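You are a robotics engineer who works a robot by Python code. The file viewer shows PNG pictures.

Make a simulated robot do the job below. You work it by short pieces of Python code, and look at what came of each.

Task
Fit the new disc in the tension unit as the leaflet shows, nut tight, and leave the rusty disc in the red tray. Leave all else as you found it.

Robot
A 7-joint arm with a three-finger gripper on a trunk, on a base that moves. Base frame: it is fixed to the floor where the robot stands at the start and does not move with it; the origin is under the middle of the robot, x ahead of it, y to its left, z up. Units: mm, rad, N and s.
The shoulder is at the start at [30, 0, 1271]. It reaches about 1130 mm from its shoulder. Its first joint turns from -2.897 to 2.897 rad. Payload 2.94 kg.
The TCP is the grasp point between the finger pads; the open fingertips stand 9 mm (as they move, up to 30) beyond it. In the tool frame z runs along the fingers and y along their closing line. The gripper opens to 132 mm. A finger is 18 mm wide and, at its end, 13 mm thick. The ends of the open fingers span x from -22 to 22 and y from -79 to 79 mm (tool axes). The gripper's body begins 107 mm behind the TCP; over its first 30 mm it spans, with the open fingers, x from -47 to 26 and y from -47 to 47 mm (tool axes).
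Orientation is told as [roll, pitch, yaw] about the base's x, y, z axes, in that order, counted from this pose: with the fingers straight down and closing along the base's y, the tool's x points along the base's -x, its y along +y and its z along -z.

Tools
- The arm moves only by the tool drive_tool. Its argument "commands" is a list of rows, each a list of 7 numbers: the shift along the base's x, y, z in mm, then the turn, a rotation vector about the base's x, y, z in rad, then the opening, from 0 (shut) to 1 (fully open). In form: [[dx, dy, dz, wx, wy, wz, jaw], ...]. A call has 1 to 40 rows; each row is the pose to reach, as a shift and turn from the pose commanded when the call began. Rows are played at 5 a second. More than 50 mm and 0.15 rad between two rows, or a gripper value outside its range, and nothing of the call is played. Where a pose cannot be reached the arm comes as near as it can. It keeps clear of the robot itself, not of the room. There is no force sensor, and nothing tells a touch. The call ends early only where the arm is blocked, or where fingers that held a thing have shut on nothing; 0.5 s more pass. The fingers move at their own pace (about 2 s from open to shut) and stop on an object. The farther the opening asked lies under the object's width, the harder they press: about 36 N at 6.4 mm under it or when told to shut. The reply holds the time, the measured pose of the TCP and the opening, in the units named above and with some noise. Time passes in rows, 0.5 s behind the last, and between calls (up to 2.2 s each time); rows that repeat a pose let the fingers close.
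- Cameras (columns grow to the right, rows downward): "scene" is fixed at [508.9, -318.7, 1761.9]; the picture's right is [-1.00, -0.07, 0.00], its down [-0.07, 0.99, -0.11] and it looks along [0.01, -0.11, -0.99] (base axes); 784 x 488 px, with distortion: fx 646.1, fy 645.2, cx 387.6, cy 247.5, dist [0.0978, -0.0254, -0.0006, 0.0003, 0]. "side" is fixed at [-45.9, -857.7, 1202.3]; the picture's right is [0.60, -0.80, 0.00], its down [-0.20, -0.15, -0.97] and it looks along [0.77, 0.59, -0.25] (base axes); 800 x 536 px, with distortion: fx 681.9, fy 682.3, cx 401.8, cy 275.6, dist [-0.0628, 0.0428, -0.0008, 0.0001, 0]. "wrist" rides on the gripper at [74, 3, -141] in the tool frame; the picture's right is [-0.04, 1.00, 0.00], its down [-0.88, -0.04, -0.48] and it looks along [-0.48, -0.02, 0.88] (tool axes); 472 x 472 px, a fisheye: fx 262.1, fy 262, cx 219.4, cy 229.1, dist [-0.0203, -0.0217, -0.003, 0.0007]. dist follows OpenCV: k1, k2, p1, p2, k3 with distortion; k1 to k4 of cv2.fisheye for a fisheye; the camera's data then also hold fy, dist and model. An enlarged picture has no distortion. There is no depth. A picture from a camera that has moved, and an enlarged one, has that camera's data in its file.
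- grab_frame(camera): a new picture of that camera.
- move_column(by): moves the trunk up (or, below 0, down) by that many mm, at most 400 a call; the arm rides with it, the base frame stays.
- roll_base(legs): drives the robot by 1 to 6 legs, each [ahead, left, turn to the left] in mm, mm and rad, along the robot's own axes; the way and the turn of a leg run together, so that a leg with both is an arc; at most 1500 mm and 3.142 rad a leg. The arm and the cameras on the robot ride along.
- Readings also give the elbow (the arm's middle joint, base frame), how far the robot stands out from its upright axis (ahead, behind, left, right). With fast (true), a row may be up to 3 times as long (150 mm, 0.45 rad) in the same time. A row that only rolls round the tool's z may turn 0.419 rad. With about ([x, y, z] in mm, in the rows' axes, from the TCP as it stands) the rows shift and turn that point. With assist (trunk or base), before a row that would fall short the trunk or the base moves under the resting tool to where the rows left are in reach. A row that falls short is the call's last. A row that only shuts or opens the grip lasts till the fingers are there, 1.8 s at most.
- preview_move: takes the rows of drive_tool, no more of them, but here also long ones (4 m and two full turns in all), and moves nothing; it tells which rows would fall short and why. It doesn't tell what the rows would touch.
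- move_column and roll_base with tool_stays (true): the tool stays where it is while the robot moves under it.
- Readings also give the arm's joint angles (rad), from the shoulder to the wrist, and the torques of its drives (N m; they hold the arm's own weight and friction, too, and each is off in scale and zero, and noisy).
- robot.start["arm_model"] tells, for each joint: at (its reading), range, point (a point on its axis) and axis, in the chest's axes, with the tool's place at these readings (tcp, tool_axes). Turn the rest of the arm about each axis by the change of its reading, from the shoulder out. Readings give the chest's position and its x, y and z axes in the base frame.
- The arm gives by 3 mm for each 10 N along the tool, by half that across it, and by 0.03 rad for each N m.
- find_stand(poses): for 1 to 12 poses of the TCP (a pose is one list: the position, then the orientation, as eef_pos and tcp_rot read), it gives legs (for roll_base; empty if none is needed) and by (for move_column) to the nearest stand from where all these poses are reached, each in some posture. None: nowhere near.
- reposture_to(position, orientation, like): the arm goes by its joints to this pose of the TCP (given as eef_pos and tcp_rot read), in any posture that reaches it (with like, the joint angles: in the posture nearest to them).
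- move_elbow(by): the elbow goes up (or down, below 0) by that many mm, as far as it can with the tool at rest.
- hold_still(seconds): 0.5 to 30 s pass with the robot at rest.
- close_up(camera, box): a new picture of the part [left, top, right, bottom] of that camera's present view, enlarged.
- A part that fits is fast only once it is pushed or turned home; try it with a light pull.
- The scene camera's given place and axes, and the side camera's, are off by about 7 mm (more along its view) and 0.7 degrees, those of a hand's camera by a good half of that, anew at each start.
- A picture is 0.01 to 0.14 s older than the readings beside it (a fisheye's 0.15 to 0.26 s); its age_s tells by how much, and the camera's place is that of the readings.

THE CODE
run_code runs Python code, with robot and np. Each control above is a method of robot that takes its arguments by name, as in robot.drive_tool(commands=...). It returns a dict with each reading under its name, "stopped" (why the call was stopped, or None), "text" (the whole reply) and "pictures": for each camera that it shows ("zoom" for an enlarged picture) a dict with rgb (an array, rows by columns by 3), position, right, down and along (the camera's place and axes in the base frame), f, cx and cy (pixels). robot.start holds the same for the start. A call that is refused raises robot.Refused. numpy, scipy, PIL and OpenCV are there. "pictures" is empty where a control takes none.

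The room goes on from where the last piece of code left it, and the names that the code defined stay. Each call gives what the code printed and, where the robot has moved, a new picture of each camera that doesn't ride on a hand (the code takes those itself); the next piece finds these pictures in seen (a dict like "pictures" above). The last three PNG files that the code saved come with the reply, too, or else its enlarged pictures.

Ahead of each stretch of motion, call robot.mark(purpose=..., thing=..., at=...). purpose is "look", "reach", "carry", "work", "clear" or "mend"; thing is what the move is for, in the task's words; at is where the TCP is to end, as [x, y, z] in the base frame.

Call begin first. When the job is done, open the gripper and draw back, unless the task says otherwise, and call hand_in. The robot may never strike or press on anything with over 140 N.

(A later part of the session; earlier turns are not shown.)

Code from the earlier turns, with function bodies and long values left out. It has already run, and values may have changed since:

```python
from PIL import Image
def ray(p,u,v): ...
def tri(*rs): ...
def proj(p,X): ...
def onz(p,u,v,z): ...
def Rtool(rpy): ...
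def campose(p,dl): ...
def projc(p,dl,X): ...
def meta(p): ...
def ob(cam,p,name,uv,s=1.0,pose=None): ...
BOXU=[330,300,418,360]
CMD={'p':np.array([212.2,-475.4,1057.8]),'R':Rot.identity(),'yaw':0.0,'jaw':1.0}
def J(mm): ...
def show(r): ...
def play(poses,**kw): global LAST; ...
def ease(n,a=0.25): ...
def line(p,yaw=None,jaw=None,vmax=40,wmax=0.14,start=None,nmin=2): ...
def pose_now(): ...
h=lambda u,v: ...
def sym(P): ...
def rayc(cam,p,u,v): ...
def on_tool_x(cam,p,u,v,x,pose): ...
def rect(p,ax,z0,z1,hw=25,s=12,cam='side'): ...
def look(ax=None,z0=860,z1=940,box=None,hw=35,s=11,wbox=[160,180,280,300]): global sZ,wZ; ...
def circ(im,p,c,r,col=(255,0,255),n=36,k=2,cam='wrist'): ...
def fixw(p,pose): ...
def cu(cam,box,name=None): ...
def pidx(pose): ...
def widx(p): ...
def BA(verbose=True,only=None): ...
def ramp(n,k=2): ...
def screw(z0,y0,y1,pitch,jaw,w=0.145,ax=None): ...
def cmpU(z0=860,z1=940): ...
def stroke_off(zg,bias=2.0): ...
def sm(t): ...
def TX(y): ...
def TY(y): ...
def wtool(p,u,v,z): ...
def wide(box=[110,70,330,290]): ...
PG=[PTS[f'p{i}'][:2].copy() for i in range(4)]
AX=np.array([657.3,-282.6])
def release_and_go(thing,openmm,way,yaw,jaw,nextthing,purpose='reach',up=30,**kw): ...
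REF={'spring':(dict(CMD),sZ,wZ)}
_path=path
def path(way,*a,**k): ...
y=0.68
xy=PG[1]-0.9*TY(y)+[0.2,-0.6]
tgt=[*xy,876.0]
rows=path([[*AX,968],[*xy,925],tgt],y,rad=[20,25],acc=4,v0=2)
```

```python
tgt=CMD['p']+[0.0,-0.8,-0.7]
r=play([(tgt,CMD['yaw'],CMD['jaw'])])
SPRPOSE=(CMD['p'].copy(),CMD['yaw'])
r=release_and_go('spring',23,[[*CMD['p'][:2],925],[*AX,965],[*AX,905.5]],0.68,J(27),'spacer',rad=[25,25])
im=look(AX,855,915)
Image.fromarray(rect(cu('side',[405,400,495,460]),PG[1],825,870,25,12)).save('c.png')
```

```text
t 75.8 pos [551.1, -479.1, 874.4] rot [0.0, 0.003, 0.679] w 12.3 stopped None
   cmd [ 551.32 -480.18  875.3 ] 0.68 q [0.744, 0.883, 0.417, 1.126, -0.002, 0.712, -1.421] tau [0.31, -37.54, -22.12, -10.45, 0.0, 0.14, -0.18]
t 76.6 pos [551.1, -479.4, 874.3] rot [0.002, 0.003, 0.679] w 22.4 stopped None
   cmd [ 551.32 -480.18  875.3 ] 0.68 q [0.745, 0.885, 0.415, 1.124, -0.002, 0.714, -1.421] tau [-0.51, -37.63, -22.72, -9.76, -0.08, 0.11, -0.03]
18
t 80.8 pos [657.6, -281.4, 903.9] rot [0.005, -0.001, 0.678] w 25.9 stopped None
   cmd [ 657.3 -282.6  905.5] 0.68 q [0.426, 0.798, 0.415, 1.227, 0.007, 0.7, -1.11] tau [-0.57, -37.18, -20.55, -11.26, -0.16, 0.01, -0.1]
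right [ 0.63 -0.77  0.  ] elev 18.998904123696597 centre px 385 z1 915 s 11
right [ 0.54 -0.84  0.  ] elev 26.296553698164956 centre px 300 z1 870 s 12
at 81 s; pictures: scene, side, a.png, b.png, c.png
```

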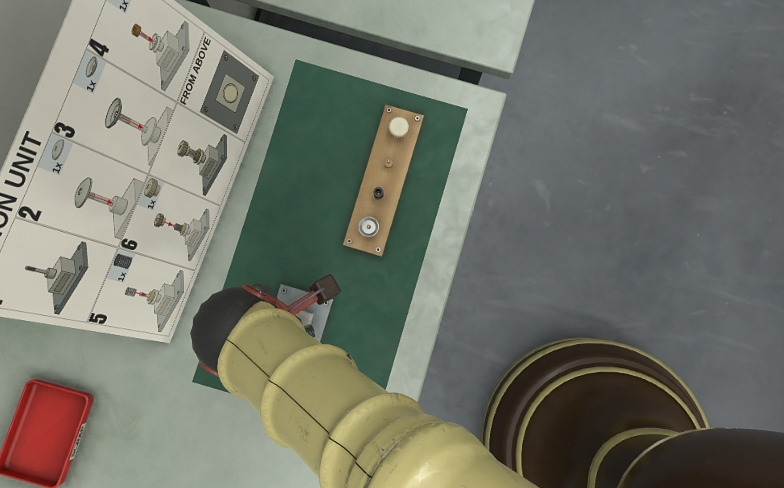

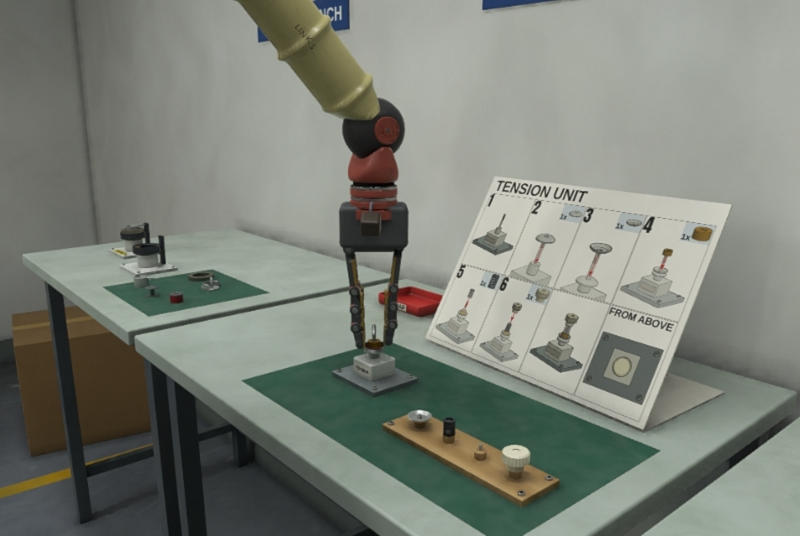

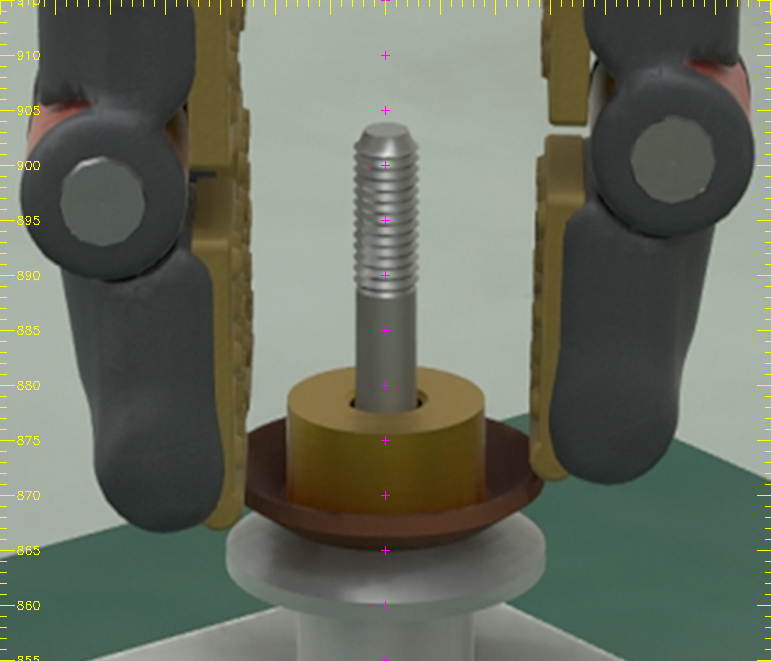

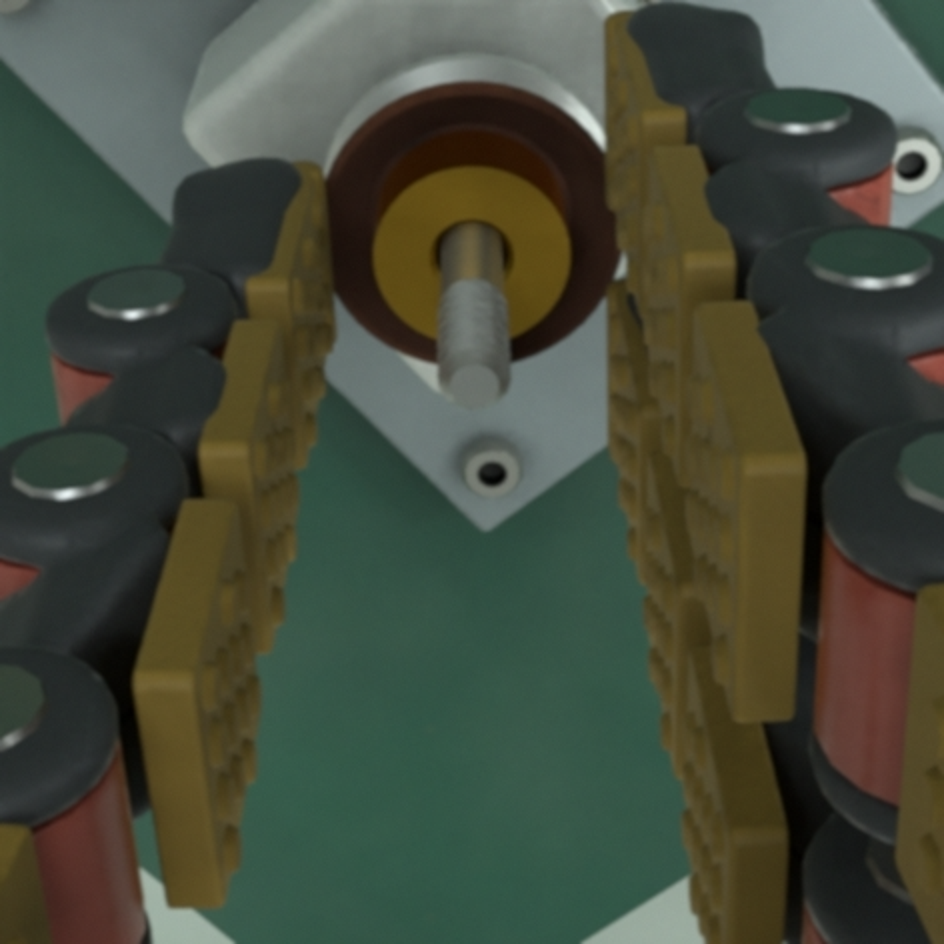

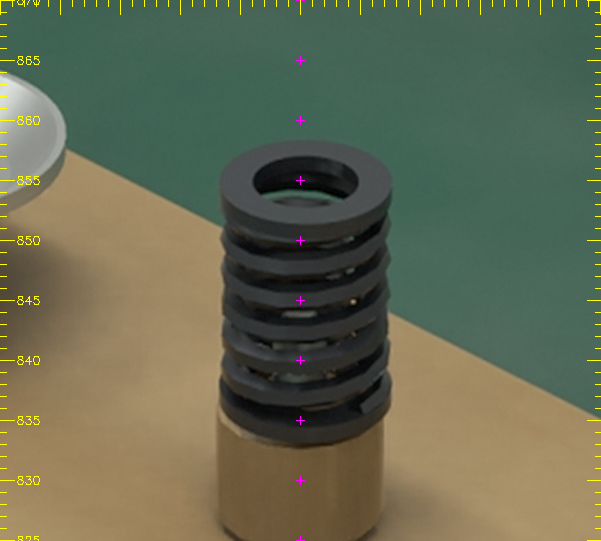

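```python
print(wtool(wZ,475,384,3.2),wtool(wZ,472.5,254,27.7))
p=CMD['p'].copy();y=CMD['yaw']
r=play([(p+[0,0,-.5],y,J(22)),(p+[0,0,-1.1],y,J(22)),(p+[0,0,-1.6],y,J(22)),(p+[0,0,-1.6],y,J(11))])
im=look(AX,855,915)
REF['spacer']=(dict(CMD),sZ,wZ)
```

```text
[-0.32  0.63  3.2 ] [-0.09  0.57 27.7 ]
t 82.7 pos [657.0, -282.7, 903.0] rot [-0.003, 0.003, 0.679] w 16.4 stopped None
   cmd [ 657.3 -282.6  903.9] 0.68 q [0.424, 0.794, 0.419, 1.234, -0.003, 0.688, -1.1] tau [0.14, -36.62, -20.54, -8.14, -0.1, 0.99, -0.17]
right [ 0.63 -0.77  0.  ] elev 18.998904123696597 centre px 385 z1 915 s 11
at 83 s; pictures: scene, side, a.png, b.png
```

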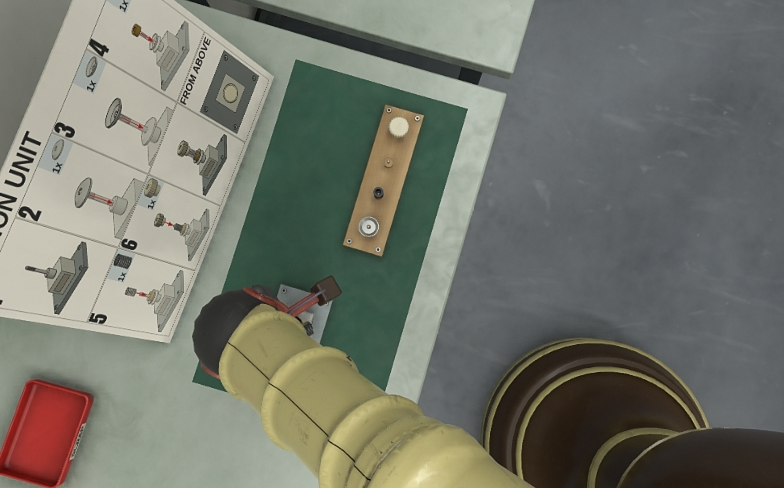

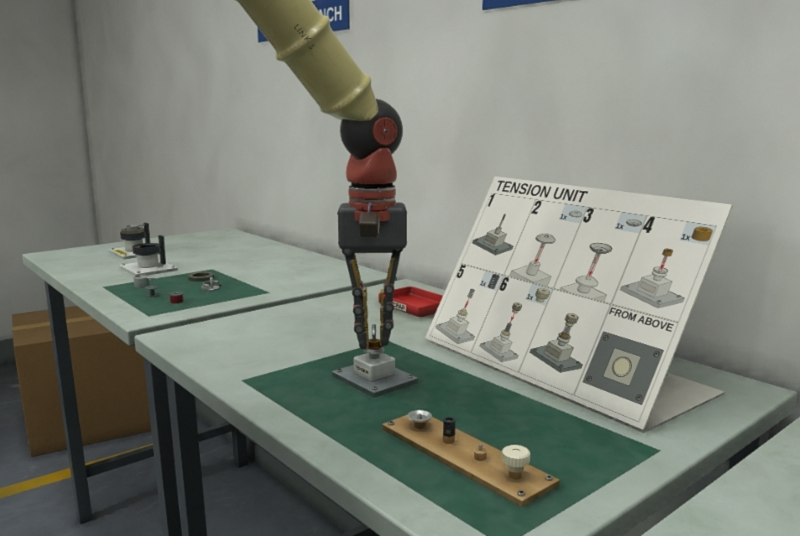

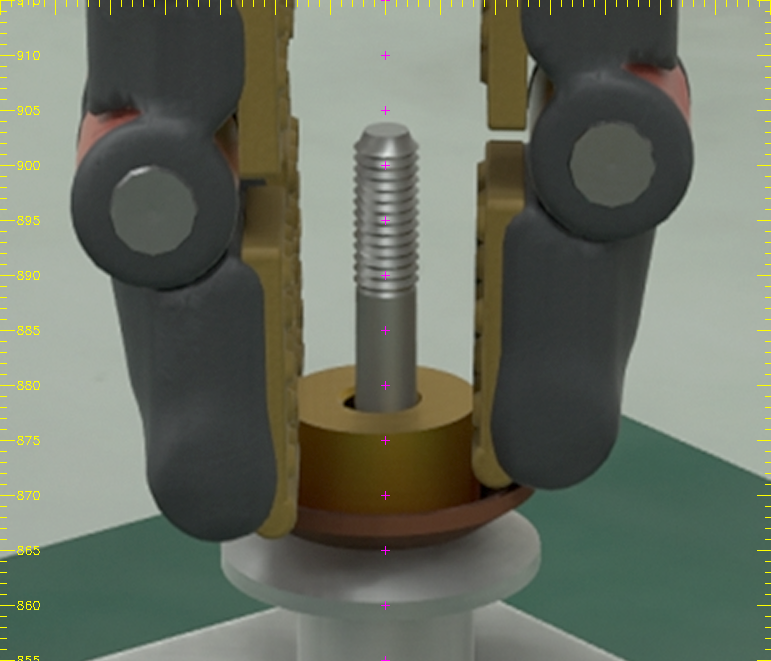

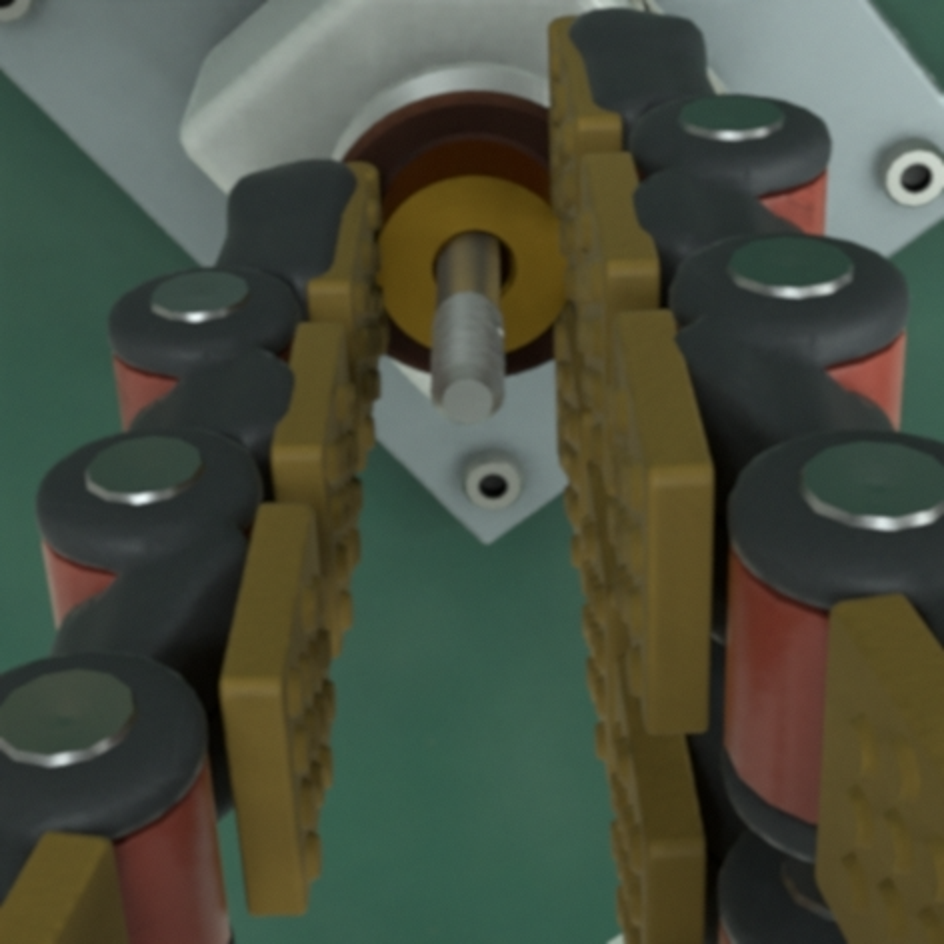

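```python
e=wtool(wZ,475,267,26.1);print(e)
y=0.6;xy=PG[2]-e[1]*TY(y)-e[0]*TX(y)+[0.0,-1.0]
tgt=[*xy,871.6]
robot.mark(purpose='carry',thing='spacer',at=tgt)
a=AX+[0.5,-0.55]
rows=path([[*a,966],[*xy,925],tgt],y,rad=[20,25],acc=3.5,v0=1,start=(np.array([*a,CMD['p'][2]]),CMD['yaw'],CMD['jaw']),yspan=(50,40));print(len(rows))
r=play(rows)
im=look(PG[2],825,885)
Image.fromarray(rect(cu('side',BOXU),AX,850,910,25,12)).save('c.png')
```

```text
[-0.66  0.77 26.1 ]
27
t 88.2 pos [539.4, -528.5, 873.4] rot [0.002, 0.002, 0.603] w 16.4 stopped None
   cmd [ 539.11 -528.83  871.6 ] 0.6 q [0.805, 0.963, 0.36, 1.045, -0.002, 0.768, -1.407] tau [-0.47, -36.88, -21.26, -10.36, -0.29, -0.25, -0.1]
right [ 0.49 -0.87  0.  ] elev 26.95170836690307 centre px 385 z1 885 s 11
right [ 0.63 -0.77  0.  ] elev 19.278606710110793 centre px 300 z1 910 s 12
at 88 s; pictures: scene, side, a.png, b.png, c.png
```

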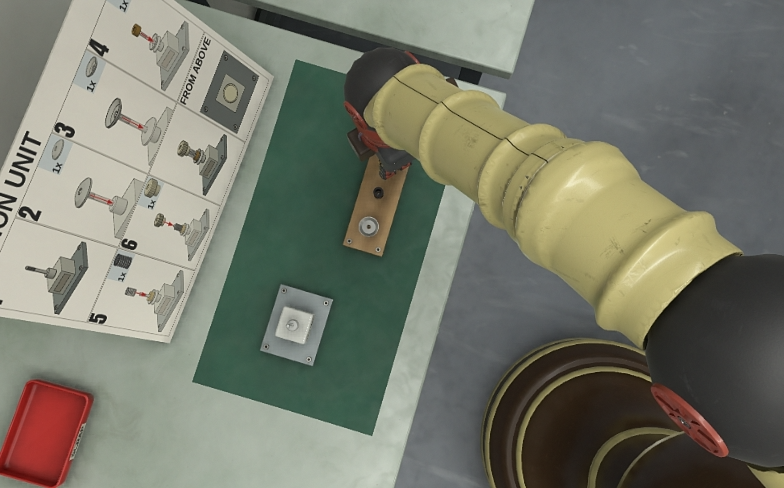

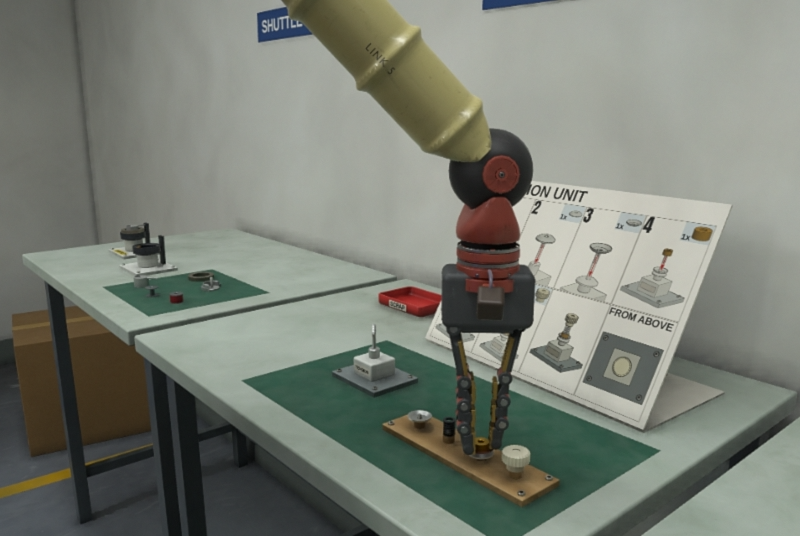

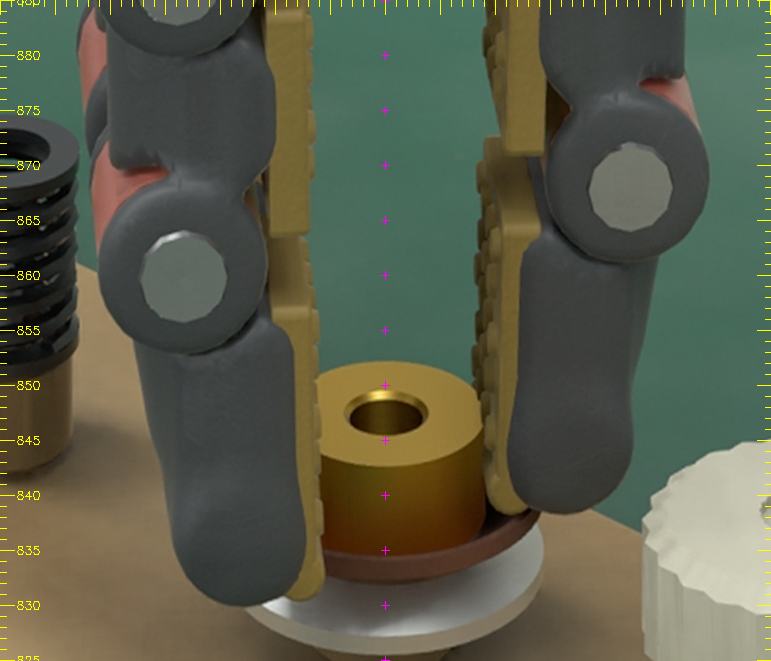

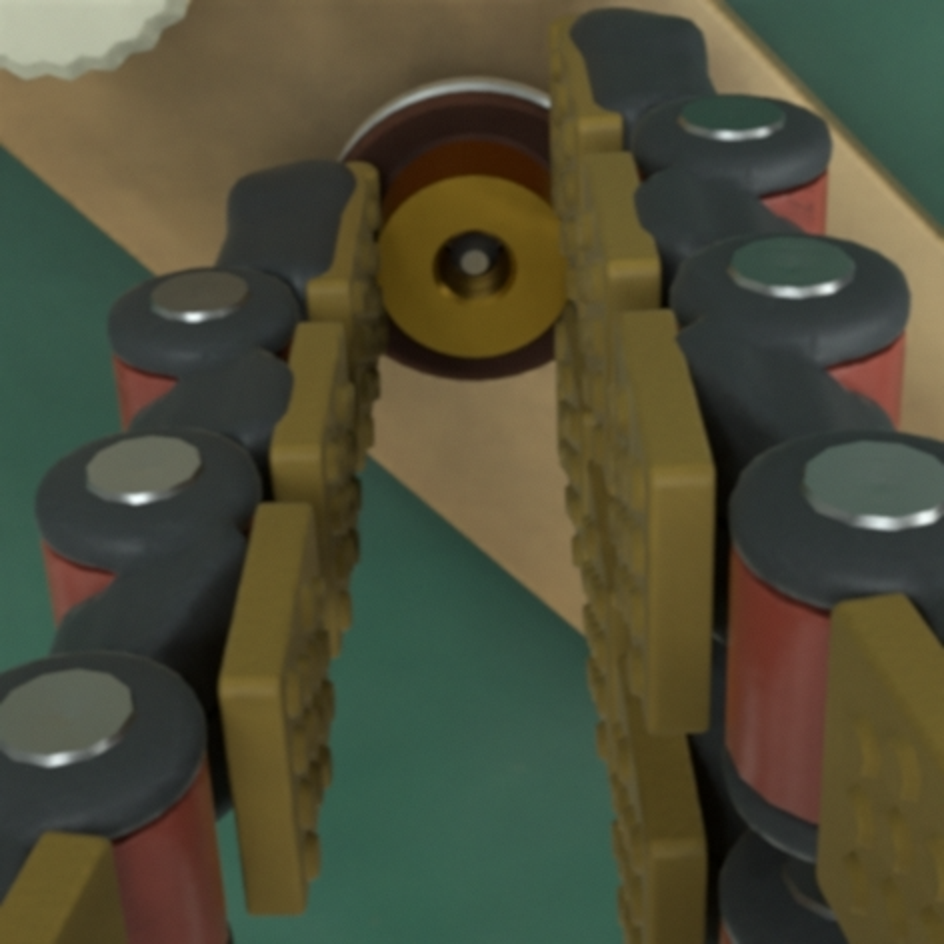

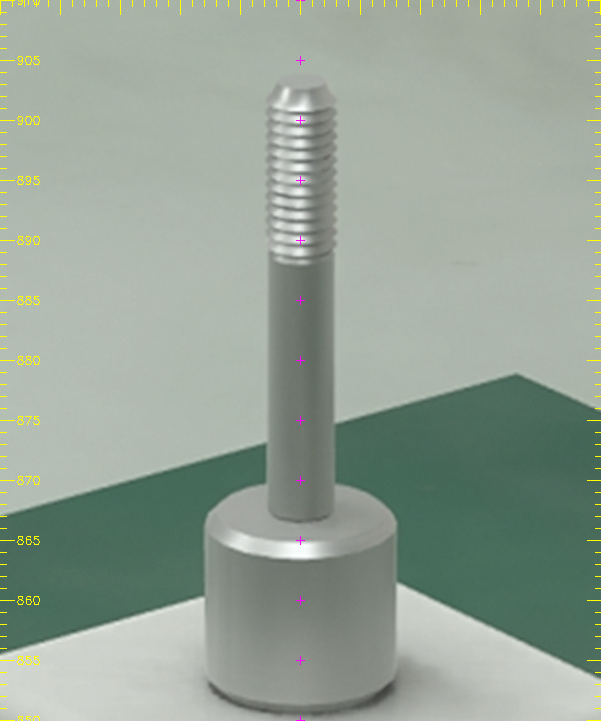

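```python
sK=cu('side',[448,425,516,470],'a.png')
wK=cu('wrist',[185,175,255,245]);Image.fromarray((255*(wK['rgb']/255.)**0.6).astype(np.uint8)).resize((944,944),Image.BICUBIC).save('b.png')
pK=cu('scene',[350,140,430,200],'c.png')
sBare=cu('side',BOXU);pBare=cu('scene',[260,300,330,350])
print(LAST['text'])
```

```text
time: 88.2
eef_pos: [539.4, -528.5, 873.4]
tcp_rot: [0.002, 0.002, 0.603]
gripper_width: 16.4
joint angles: [0.805, 0.963, 0.36, 1.045, -0.002, 0.768, -1.407]
joint torques: [-0.47, -36.88, -21.26, -10.36, -0.29, -0.25, -0.1]
elbow: [314.9, -296.3, 1411.1]
joints allow a turn about the tool's z of: [4.363, -1.571]
trunk travel left (down, up): [-334.0, 206.0]
robot x, y, heading: [-0.5, 0.8, -0.001]
stands out: [606.0, 270.0, 270.0, 595.0]
chest position: [5.1, -3.7, 1270.6]
chest axes: [[1.0, 0.0001, -0.0045], [-0.0001, 1.0, 0.003], [0.0045, -0.003, 1.0]]
at 88 s; pictures: a.png, b.png, c.png
```

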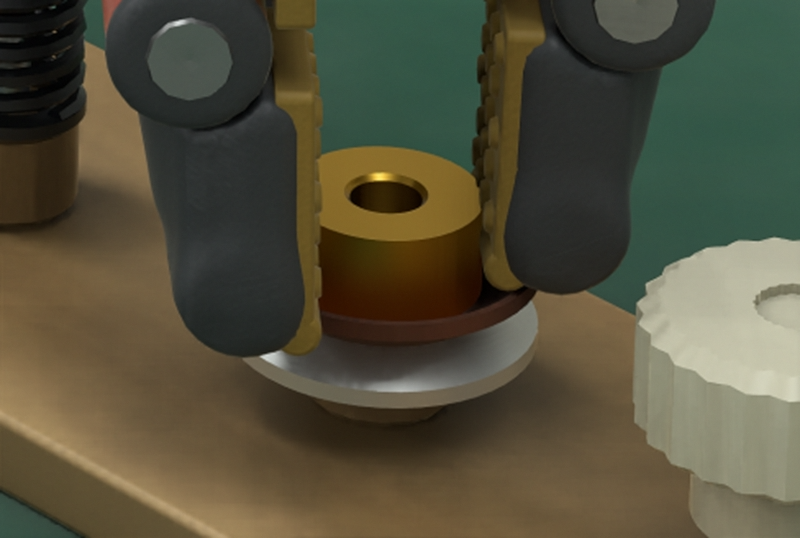

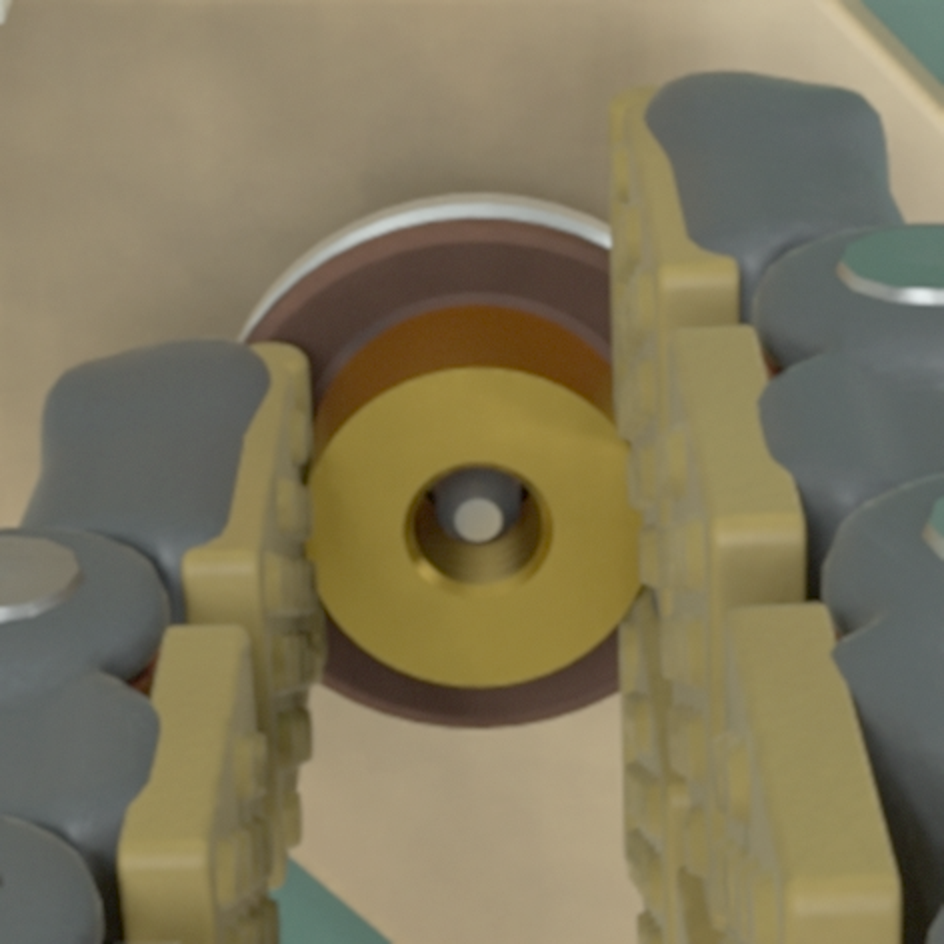

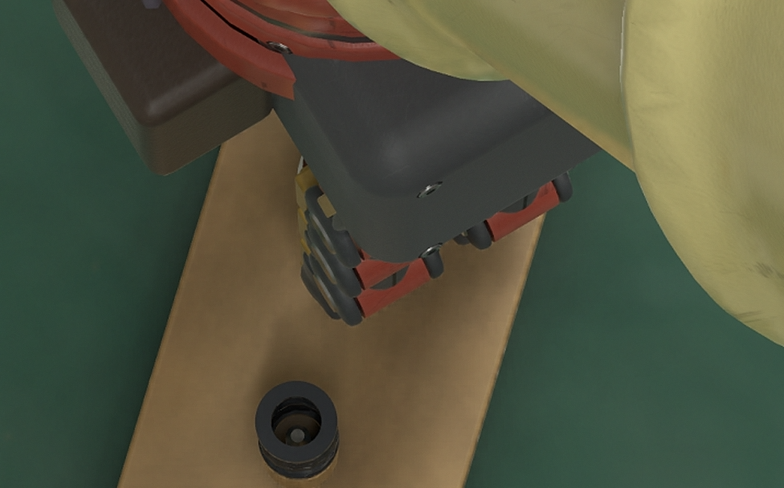

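```python
tgt=np.array([*CMD['p'][:2],877.6])
robot.mark(purpose='mend',thing='spacer',at=[float(v) for v in tgt])
p=CMD['p'].copy()
r=play([(p+(tgt-p)*k,CMD['yaw'],CMD['jaw']) for k in(.25,.6,.9,.98,1)])
im=look(PG[2],825,885)
```

```text
t 89.5 pos [538.7, -528.6, 876.4] rot [0.002, 0.002, 0.603] w 16.4 stopped None
   cmd [ 539.11 -528.83  877.6 ] 0.6 q [0.805, 0.953, 0.361, 1.056, -0.002, 0.768, -1.407] tau [0.87, -39.85, -22.34, -10.94, -0.23, 0.43, -0.05]
right [ 0.49 -0.87  0.  ] elev 26.95170836690307 centre px 385 z1 885 s 11
at 90 s; pictures: scene, side, a.png, b.png
```

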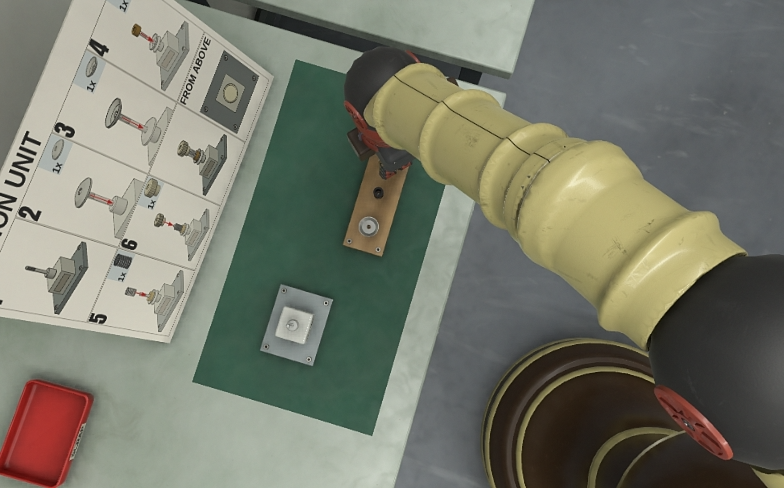

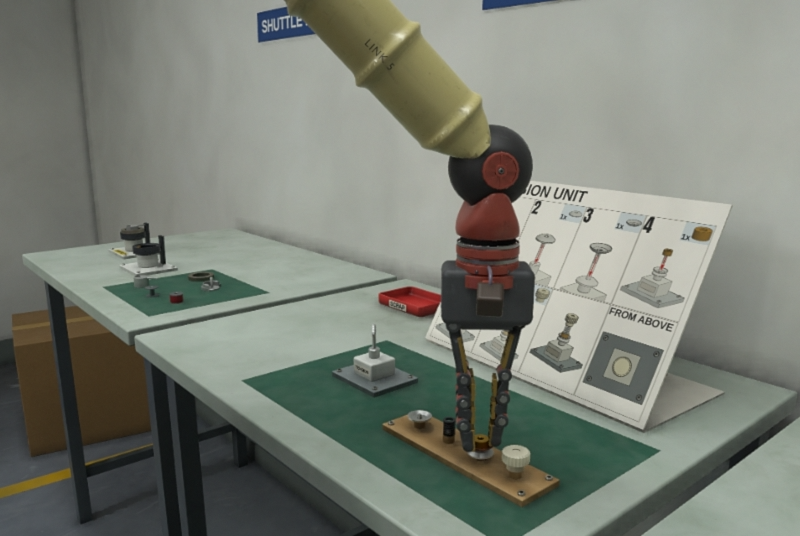

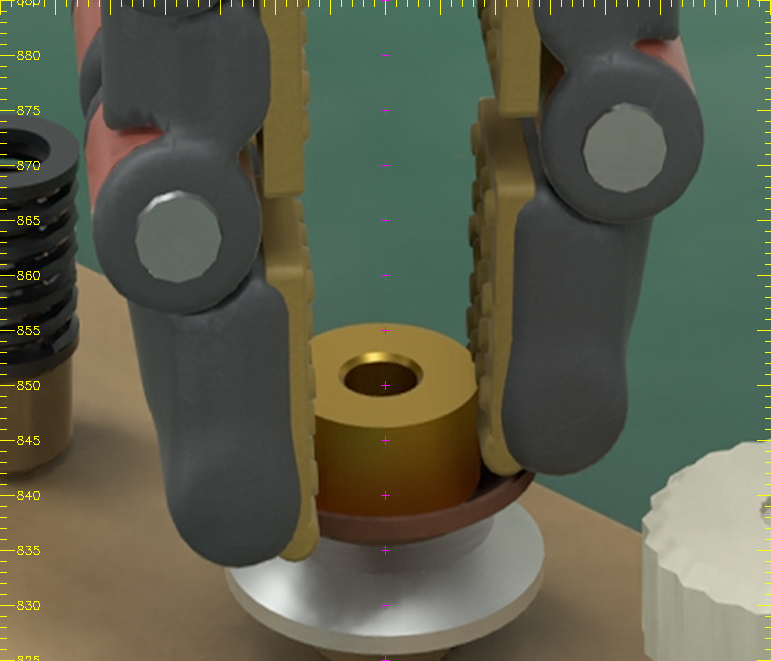

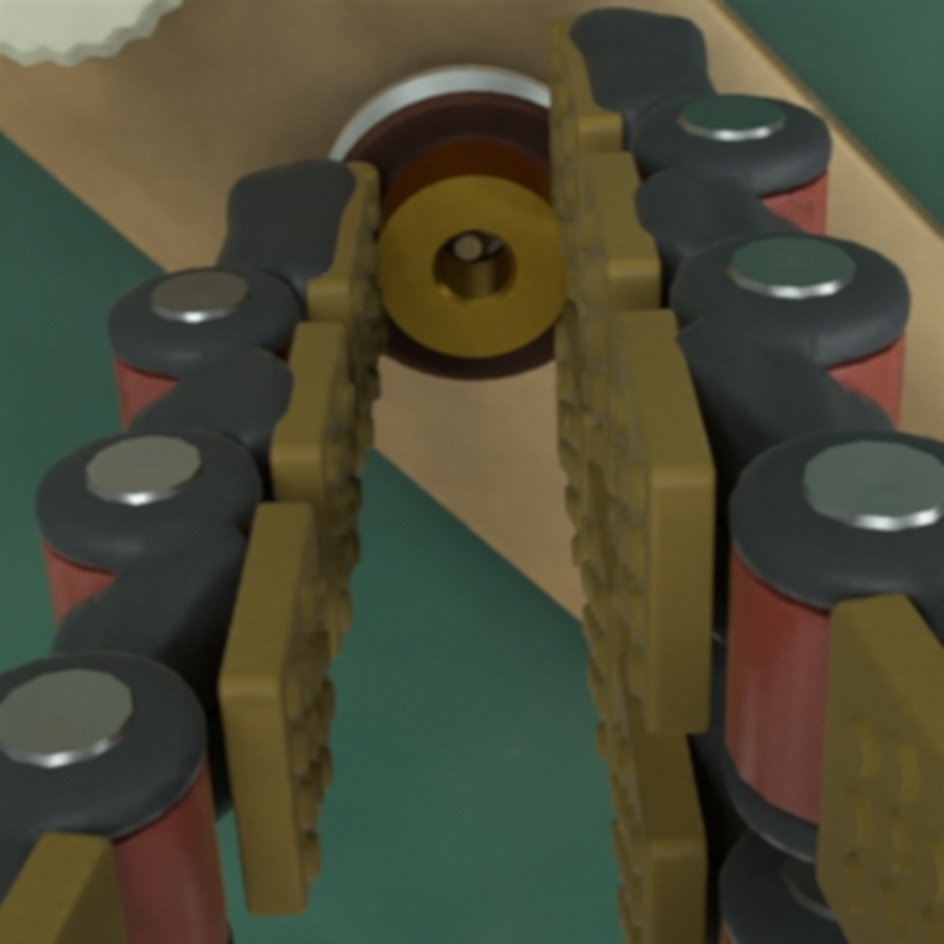

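```python
e=wtool(wZ,468.5,247,26.1+7.1)-wtool(wZ,475,267,26.1);print(e)
y=CMD['yaw'];d=-(e[0]*TX(y)+e[1]*TY(y));d/=np.linalg.norm(d);print(d)
p=CMD['p'].copy();SHEAR0=p.copy()
tgt=p+[*(2.0*d),1.1]
robot.mark(purpose='mend',thing='rusty disc',at=[float(v) for v in tgt])
r=play([(p+[*(a*d),z],y,CMD['jaw']) for a,z in((0,.7),(.3,1.1),(1,1.1),(1.6,1.1),(1.95,1.1),(2,1.1))])
im=look(PG[2],825,885)
```

```text
[-1.23 -0.62  7.1 ]
[-0.99 -0.13]
t 90.8 pos [536.5, -529.8, 878.2] rot [0.002, 0.004, 0.603] w 16.4 stopped None
   cmd [ 537.13 -529.1   878.7 ] 0.6 q [0.806, 0.949, 0.361, 1.058, -0.002, 0.77, -1.408] tau [-0.26, -39.25, -22.62, -11.35, -0.18, -0.01, -0.1]
right [ 0.49 -0.87  0.  ] elev 26.95170836690307 centre px 385 z1 885 s 11
at 91 s; pictures: scene, side, a.png, b.png
```

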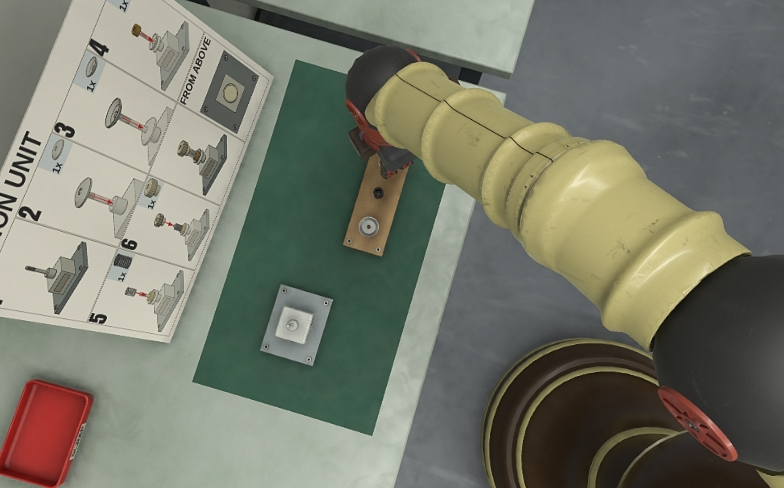

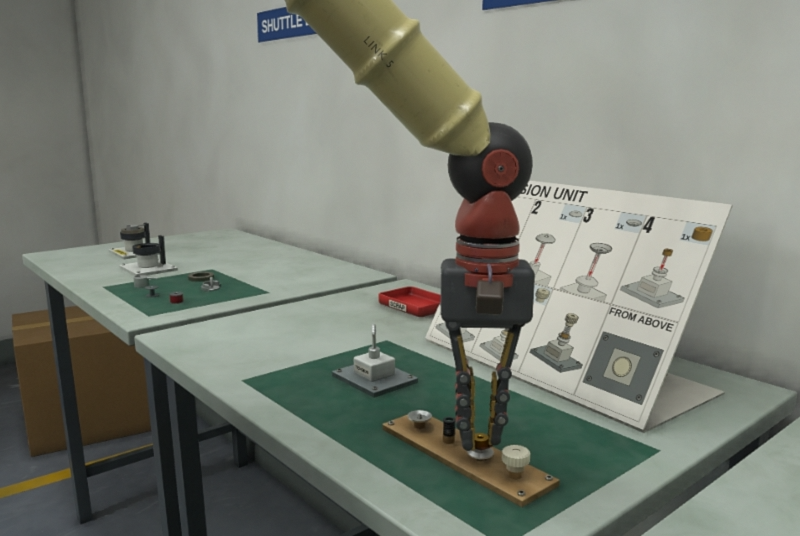

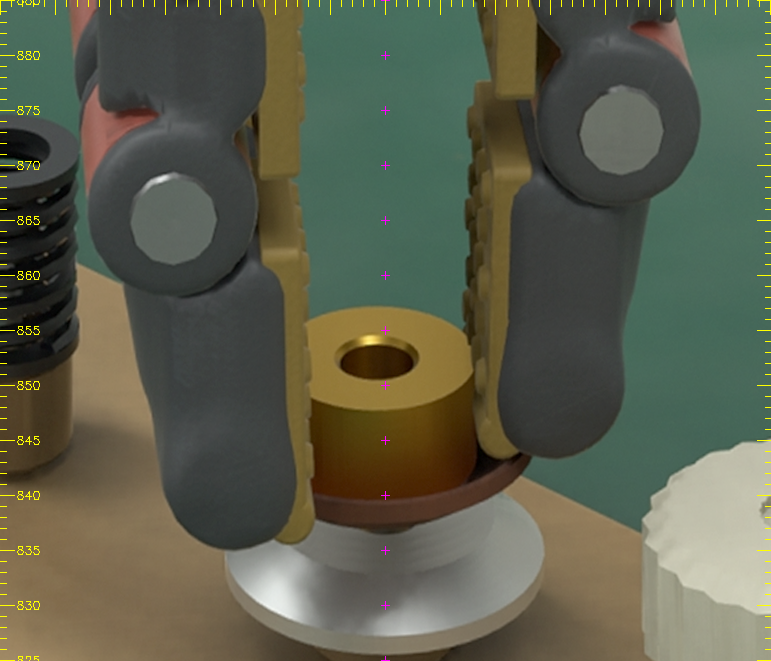

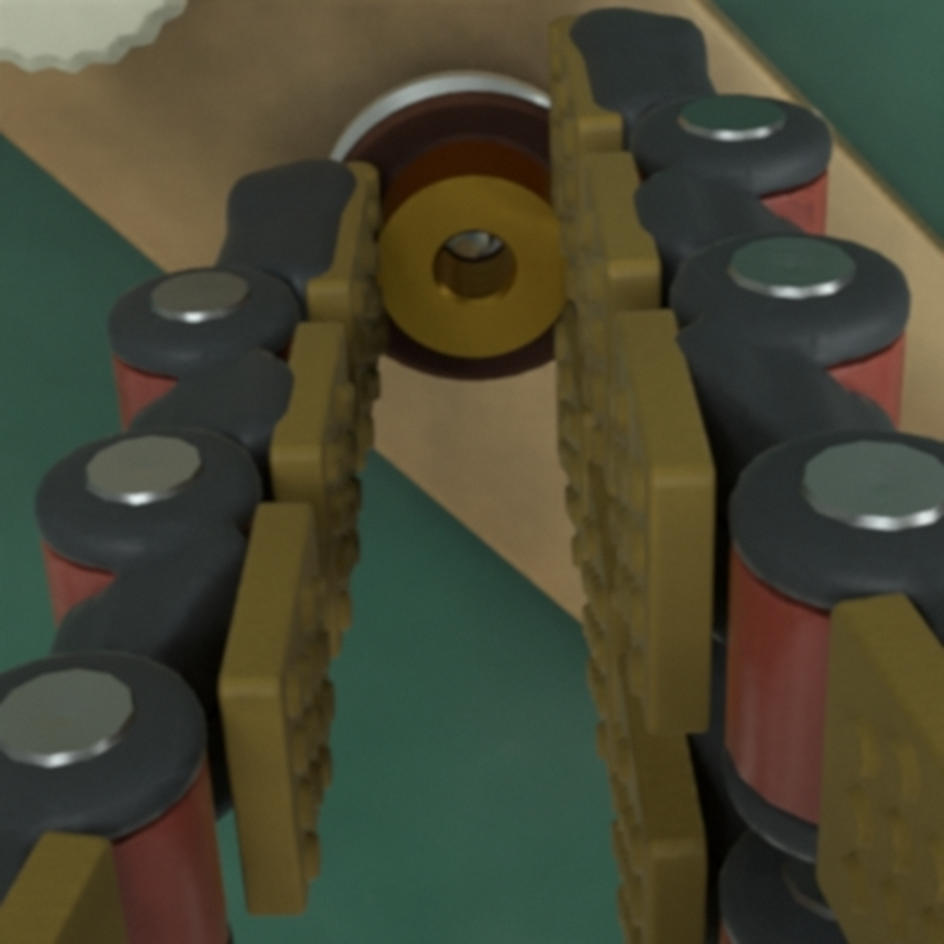

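```python
p=SHEAR0.copy();y=CMD['yaw']
tgt=p+[*(2.5*d),-0.7]
robot.mark(purpose='mend',thing='rusty disc',at=[float(v) for v in tgt])
r=play([(p+[*(a*d),z],y,CMD['jaw']) for a,z in((.8,1.0),(-.6,.3),(-.8,-.7),(-.2,-.7),(.7,-.7),(1.6,-.7),(2.3,-.7),(2.47,-.7),(2.5,-.7))])
im=look(PG[2],825,885)
```

```text
t 92.7 pos [539.2, -529.3, 875.1] rot [0.0, -0.001, 0.602] w 16.4 stopped None
   cmd [ 536.64 -529.17  876.9 ] 0.6 q [0.808, 0.951, 0.365, 1.058, 0.005, 0.763, -1.415] tau [3.56, -38.63, -22.01, -8.95, -0.78, 0.88, -0.19]
right [ 0.49 -0.87  0.  ] elev 26.95170836690307 centre px 385 z1 885 s 11
at 93 s; pictures: scene, side, a.png, b.png
```

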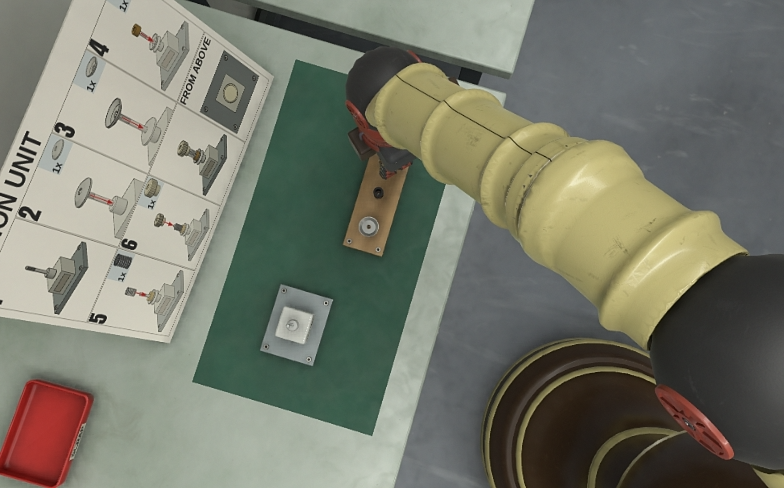

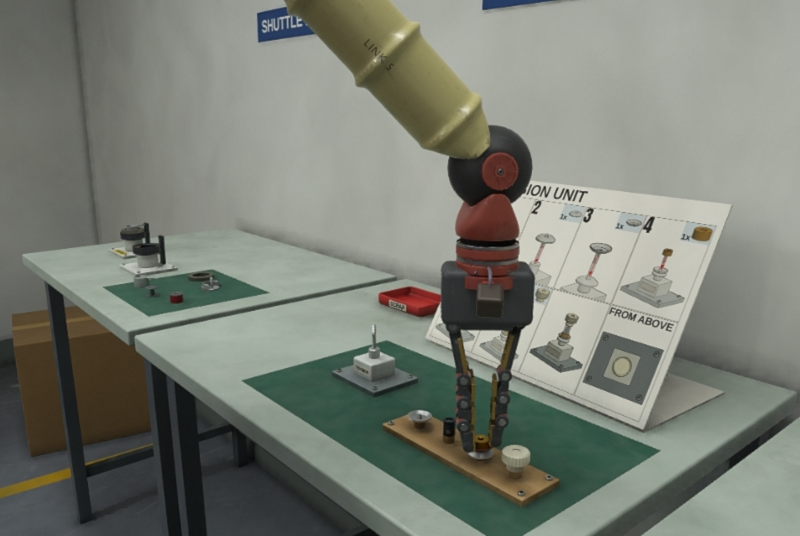

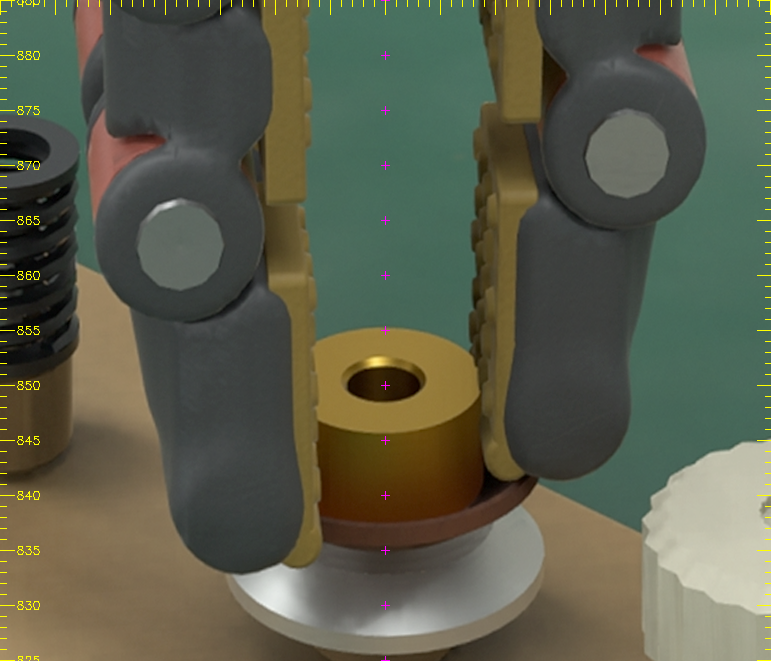

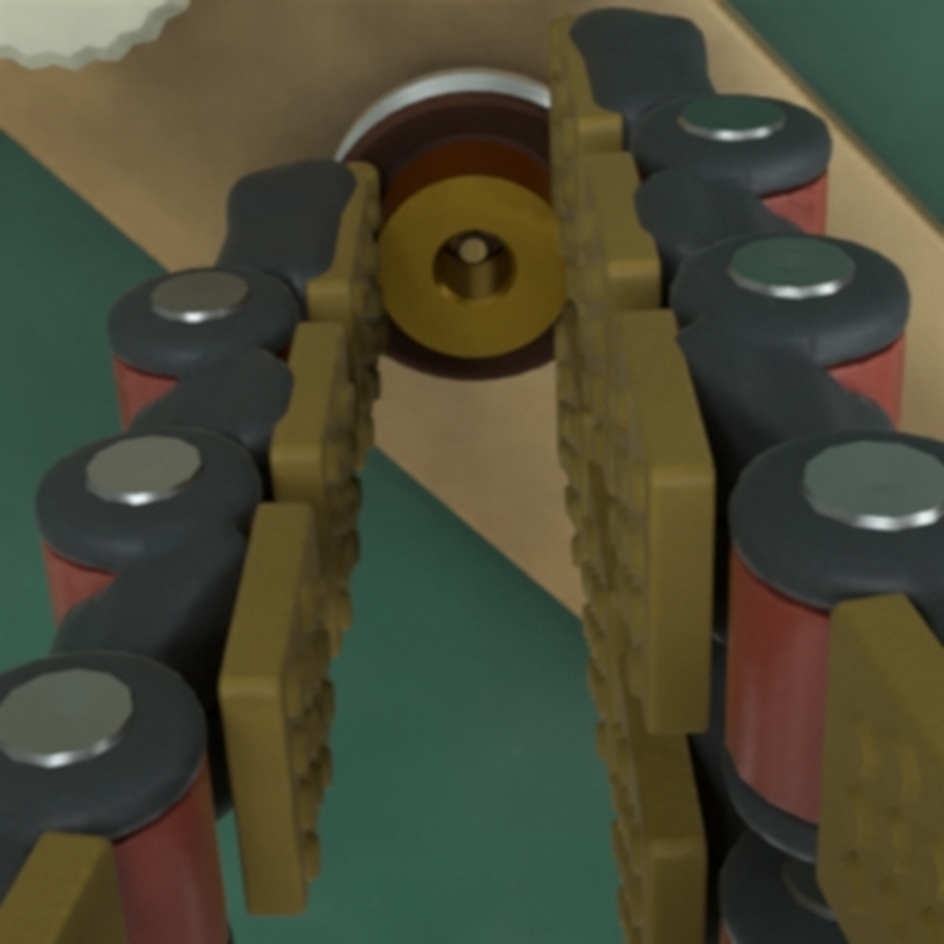

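```python
p=SHEAR0.copy();y=CMD['yaw'];c=-1.0*TX(y)
tgt=np.array([*(p[:2]+c),872.6])
robot.mark(purpose='mend',thing='spacer',at=[float(v) for v in tgt])
j=CMD['jaw']
r=play([(np.array([*(p[:2]+d),876.8]),y,j),(np.array([*(p[:2]+.6*c),876]),y,j),(tgt+[0,0,1.5],y,j),(tgt+[0,0,.3],y,j),(tgt,y,j),(tgt,y,J(24)),(tgt+[0,0,1.2],y,J(24)),(tgt+[0,0,1.5],y,J(24))])
im=look(PG[2],825,885)
```

```text
t 95.1 pos [538.6, -528.8, 873.6] rot [0.005, 0.002, 0.603] w 23.6 stopped None
   cmd [ 539.94 -528.27  874.1 ] 0.6 q [0.806, 0.962, 0.36, 1.045, -0.002, 0.773, -1.407] tau [0.24, -39.56, -22.99, -11.01, 0.11, 0.17, -0.15]
right [ 0.49 -0.87  0.  ] elev 26.95170836690307 centre px 385 z1 885 s 11
at 95 s; pictures: scene, side, a.png, b.png
```

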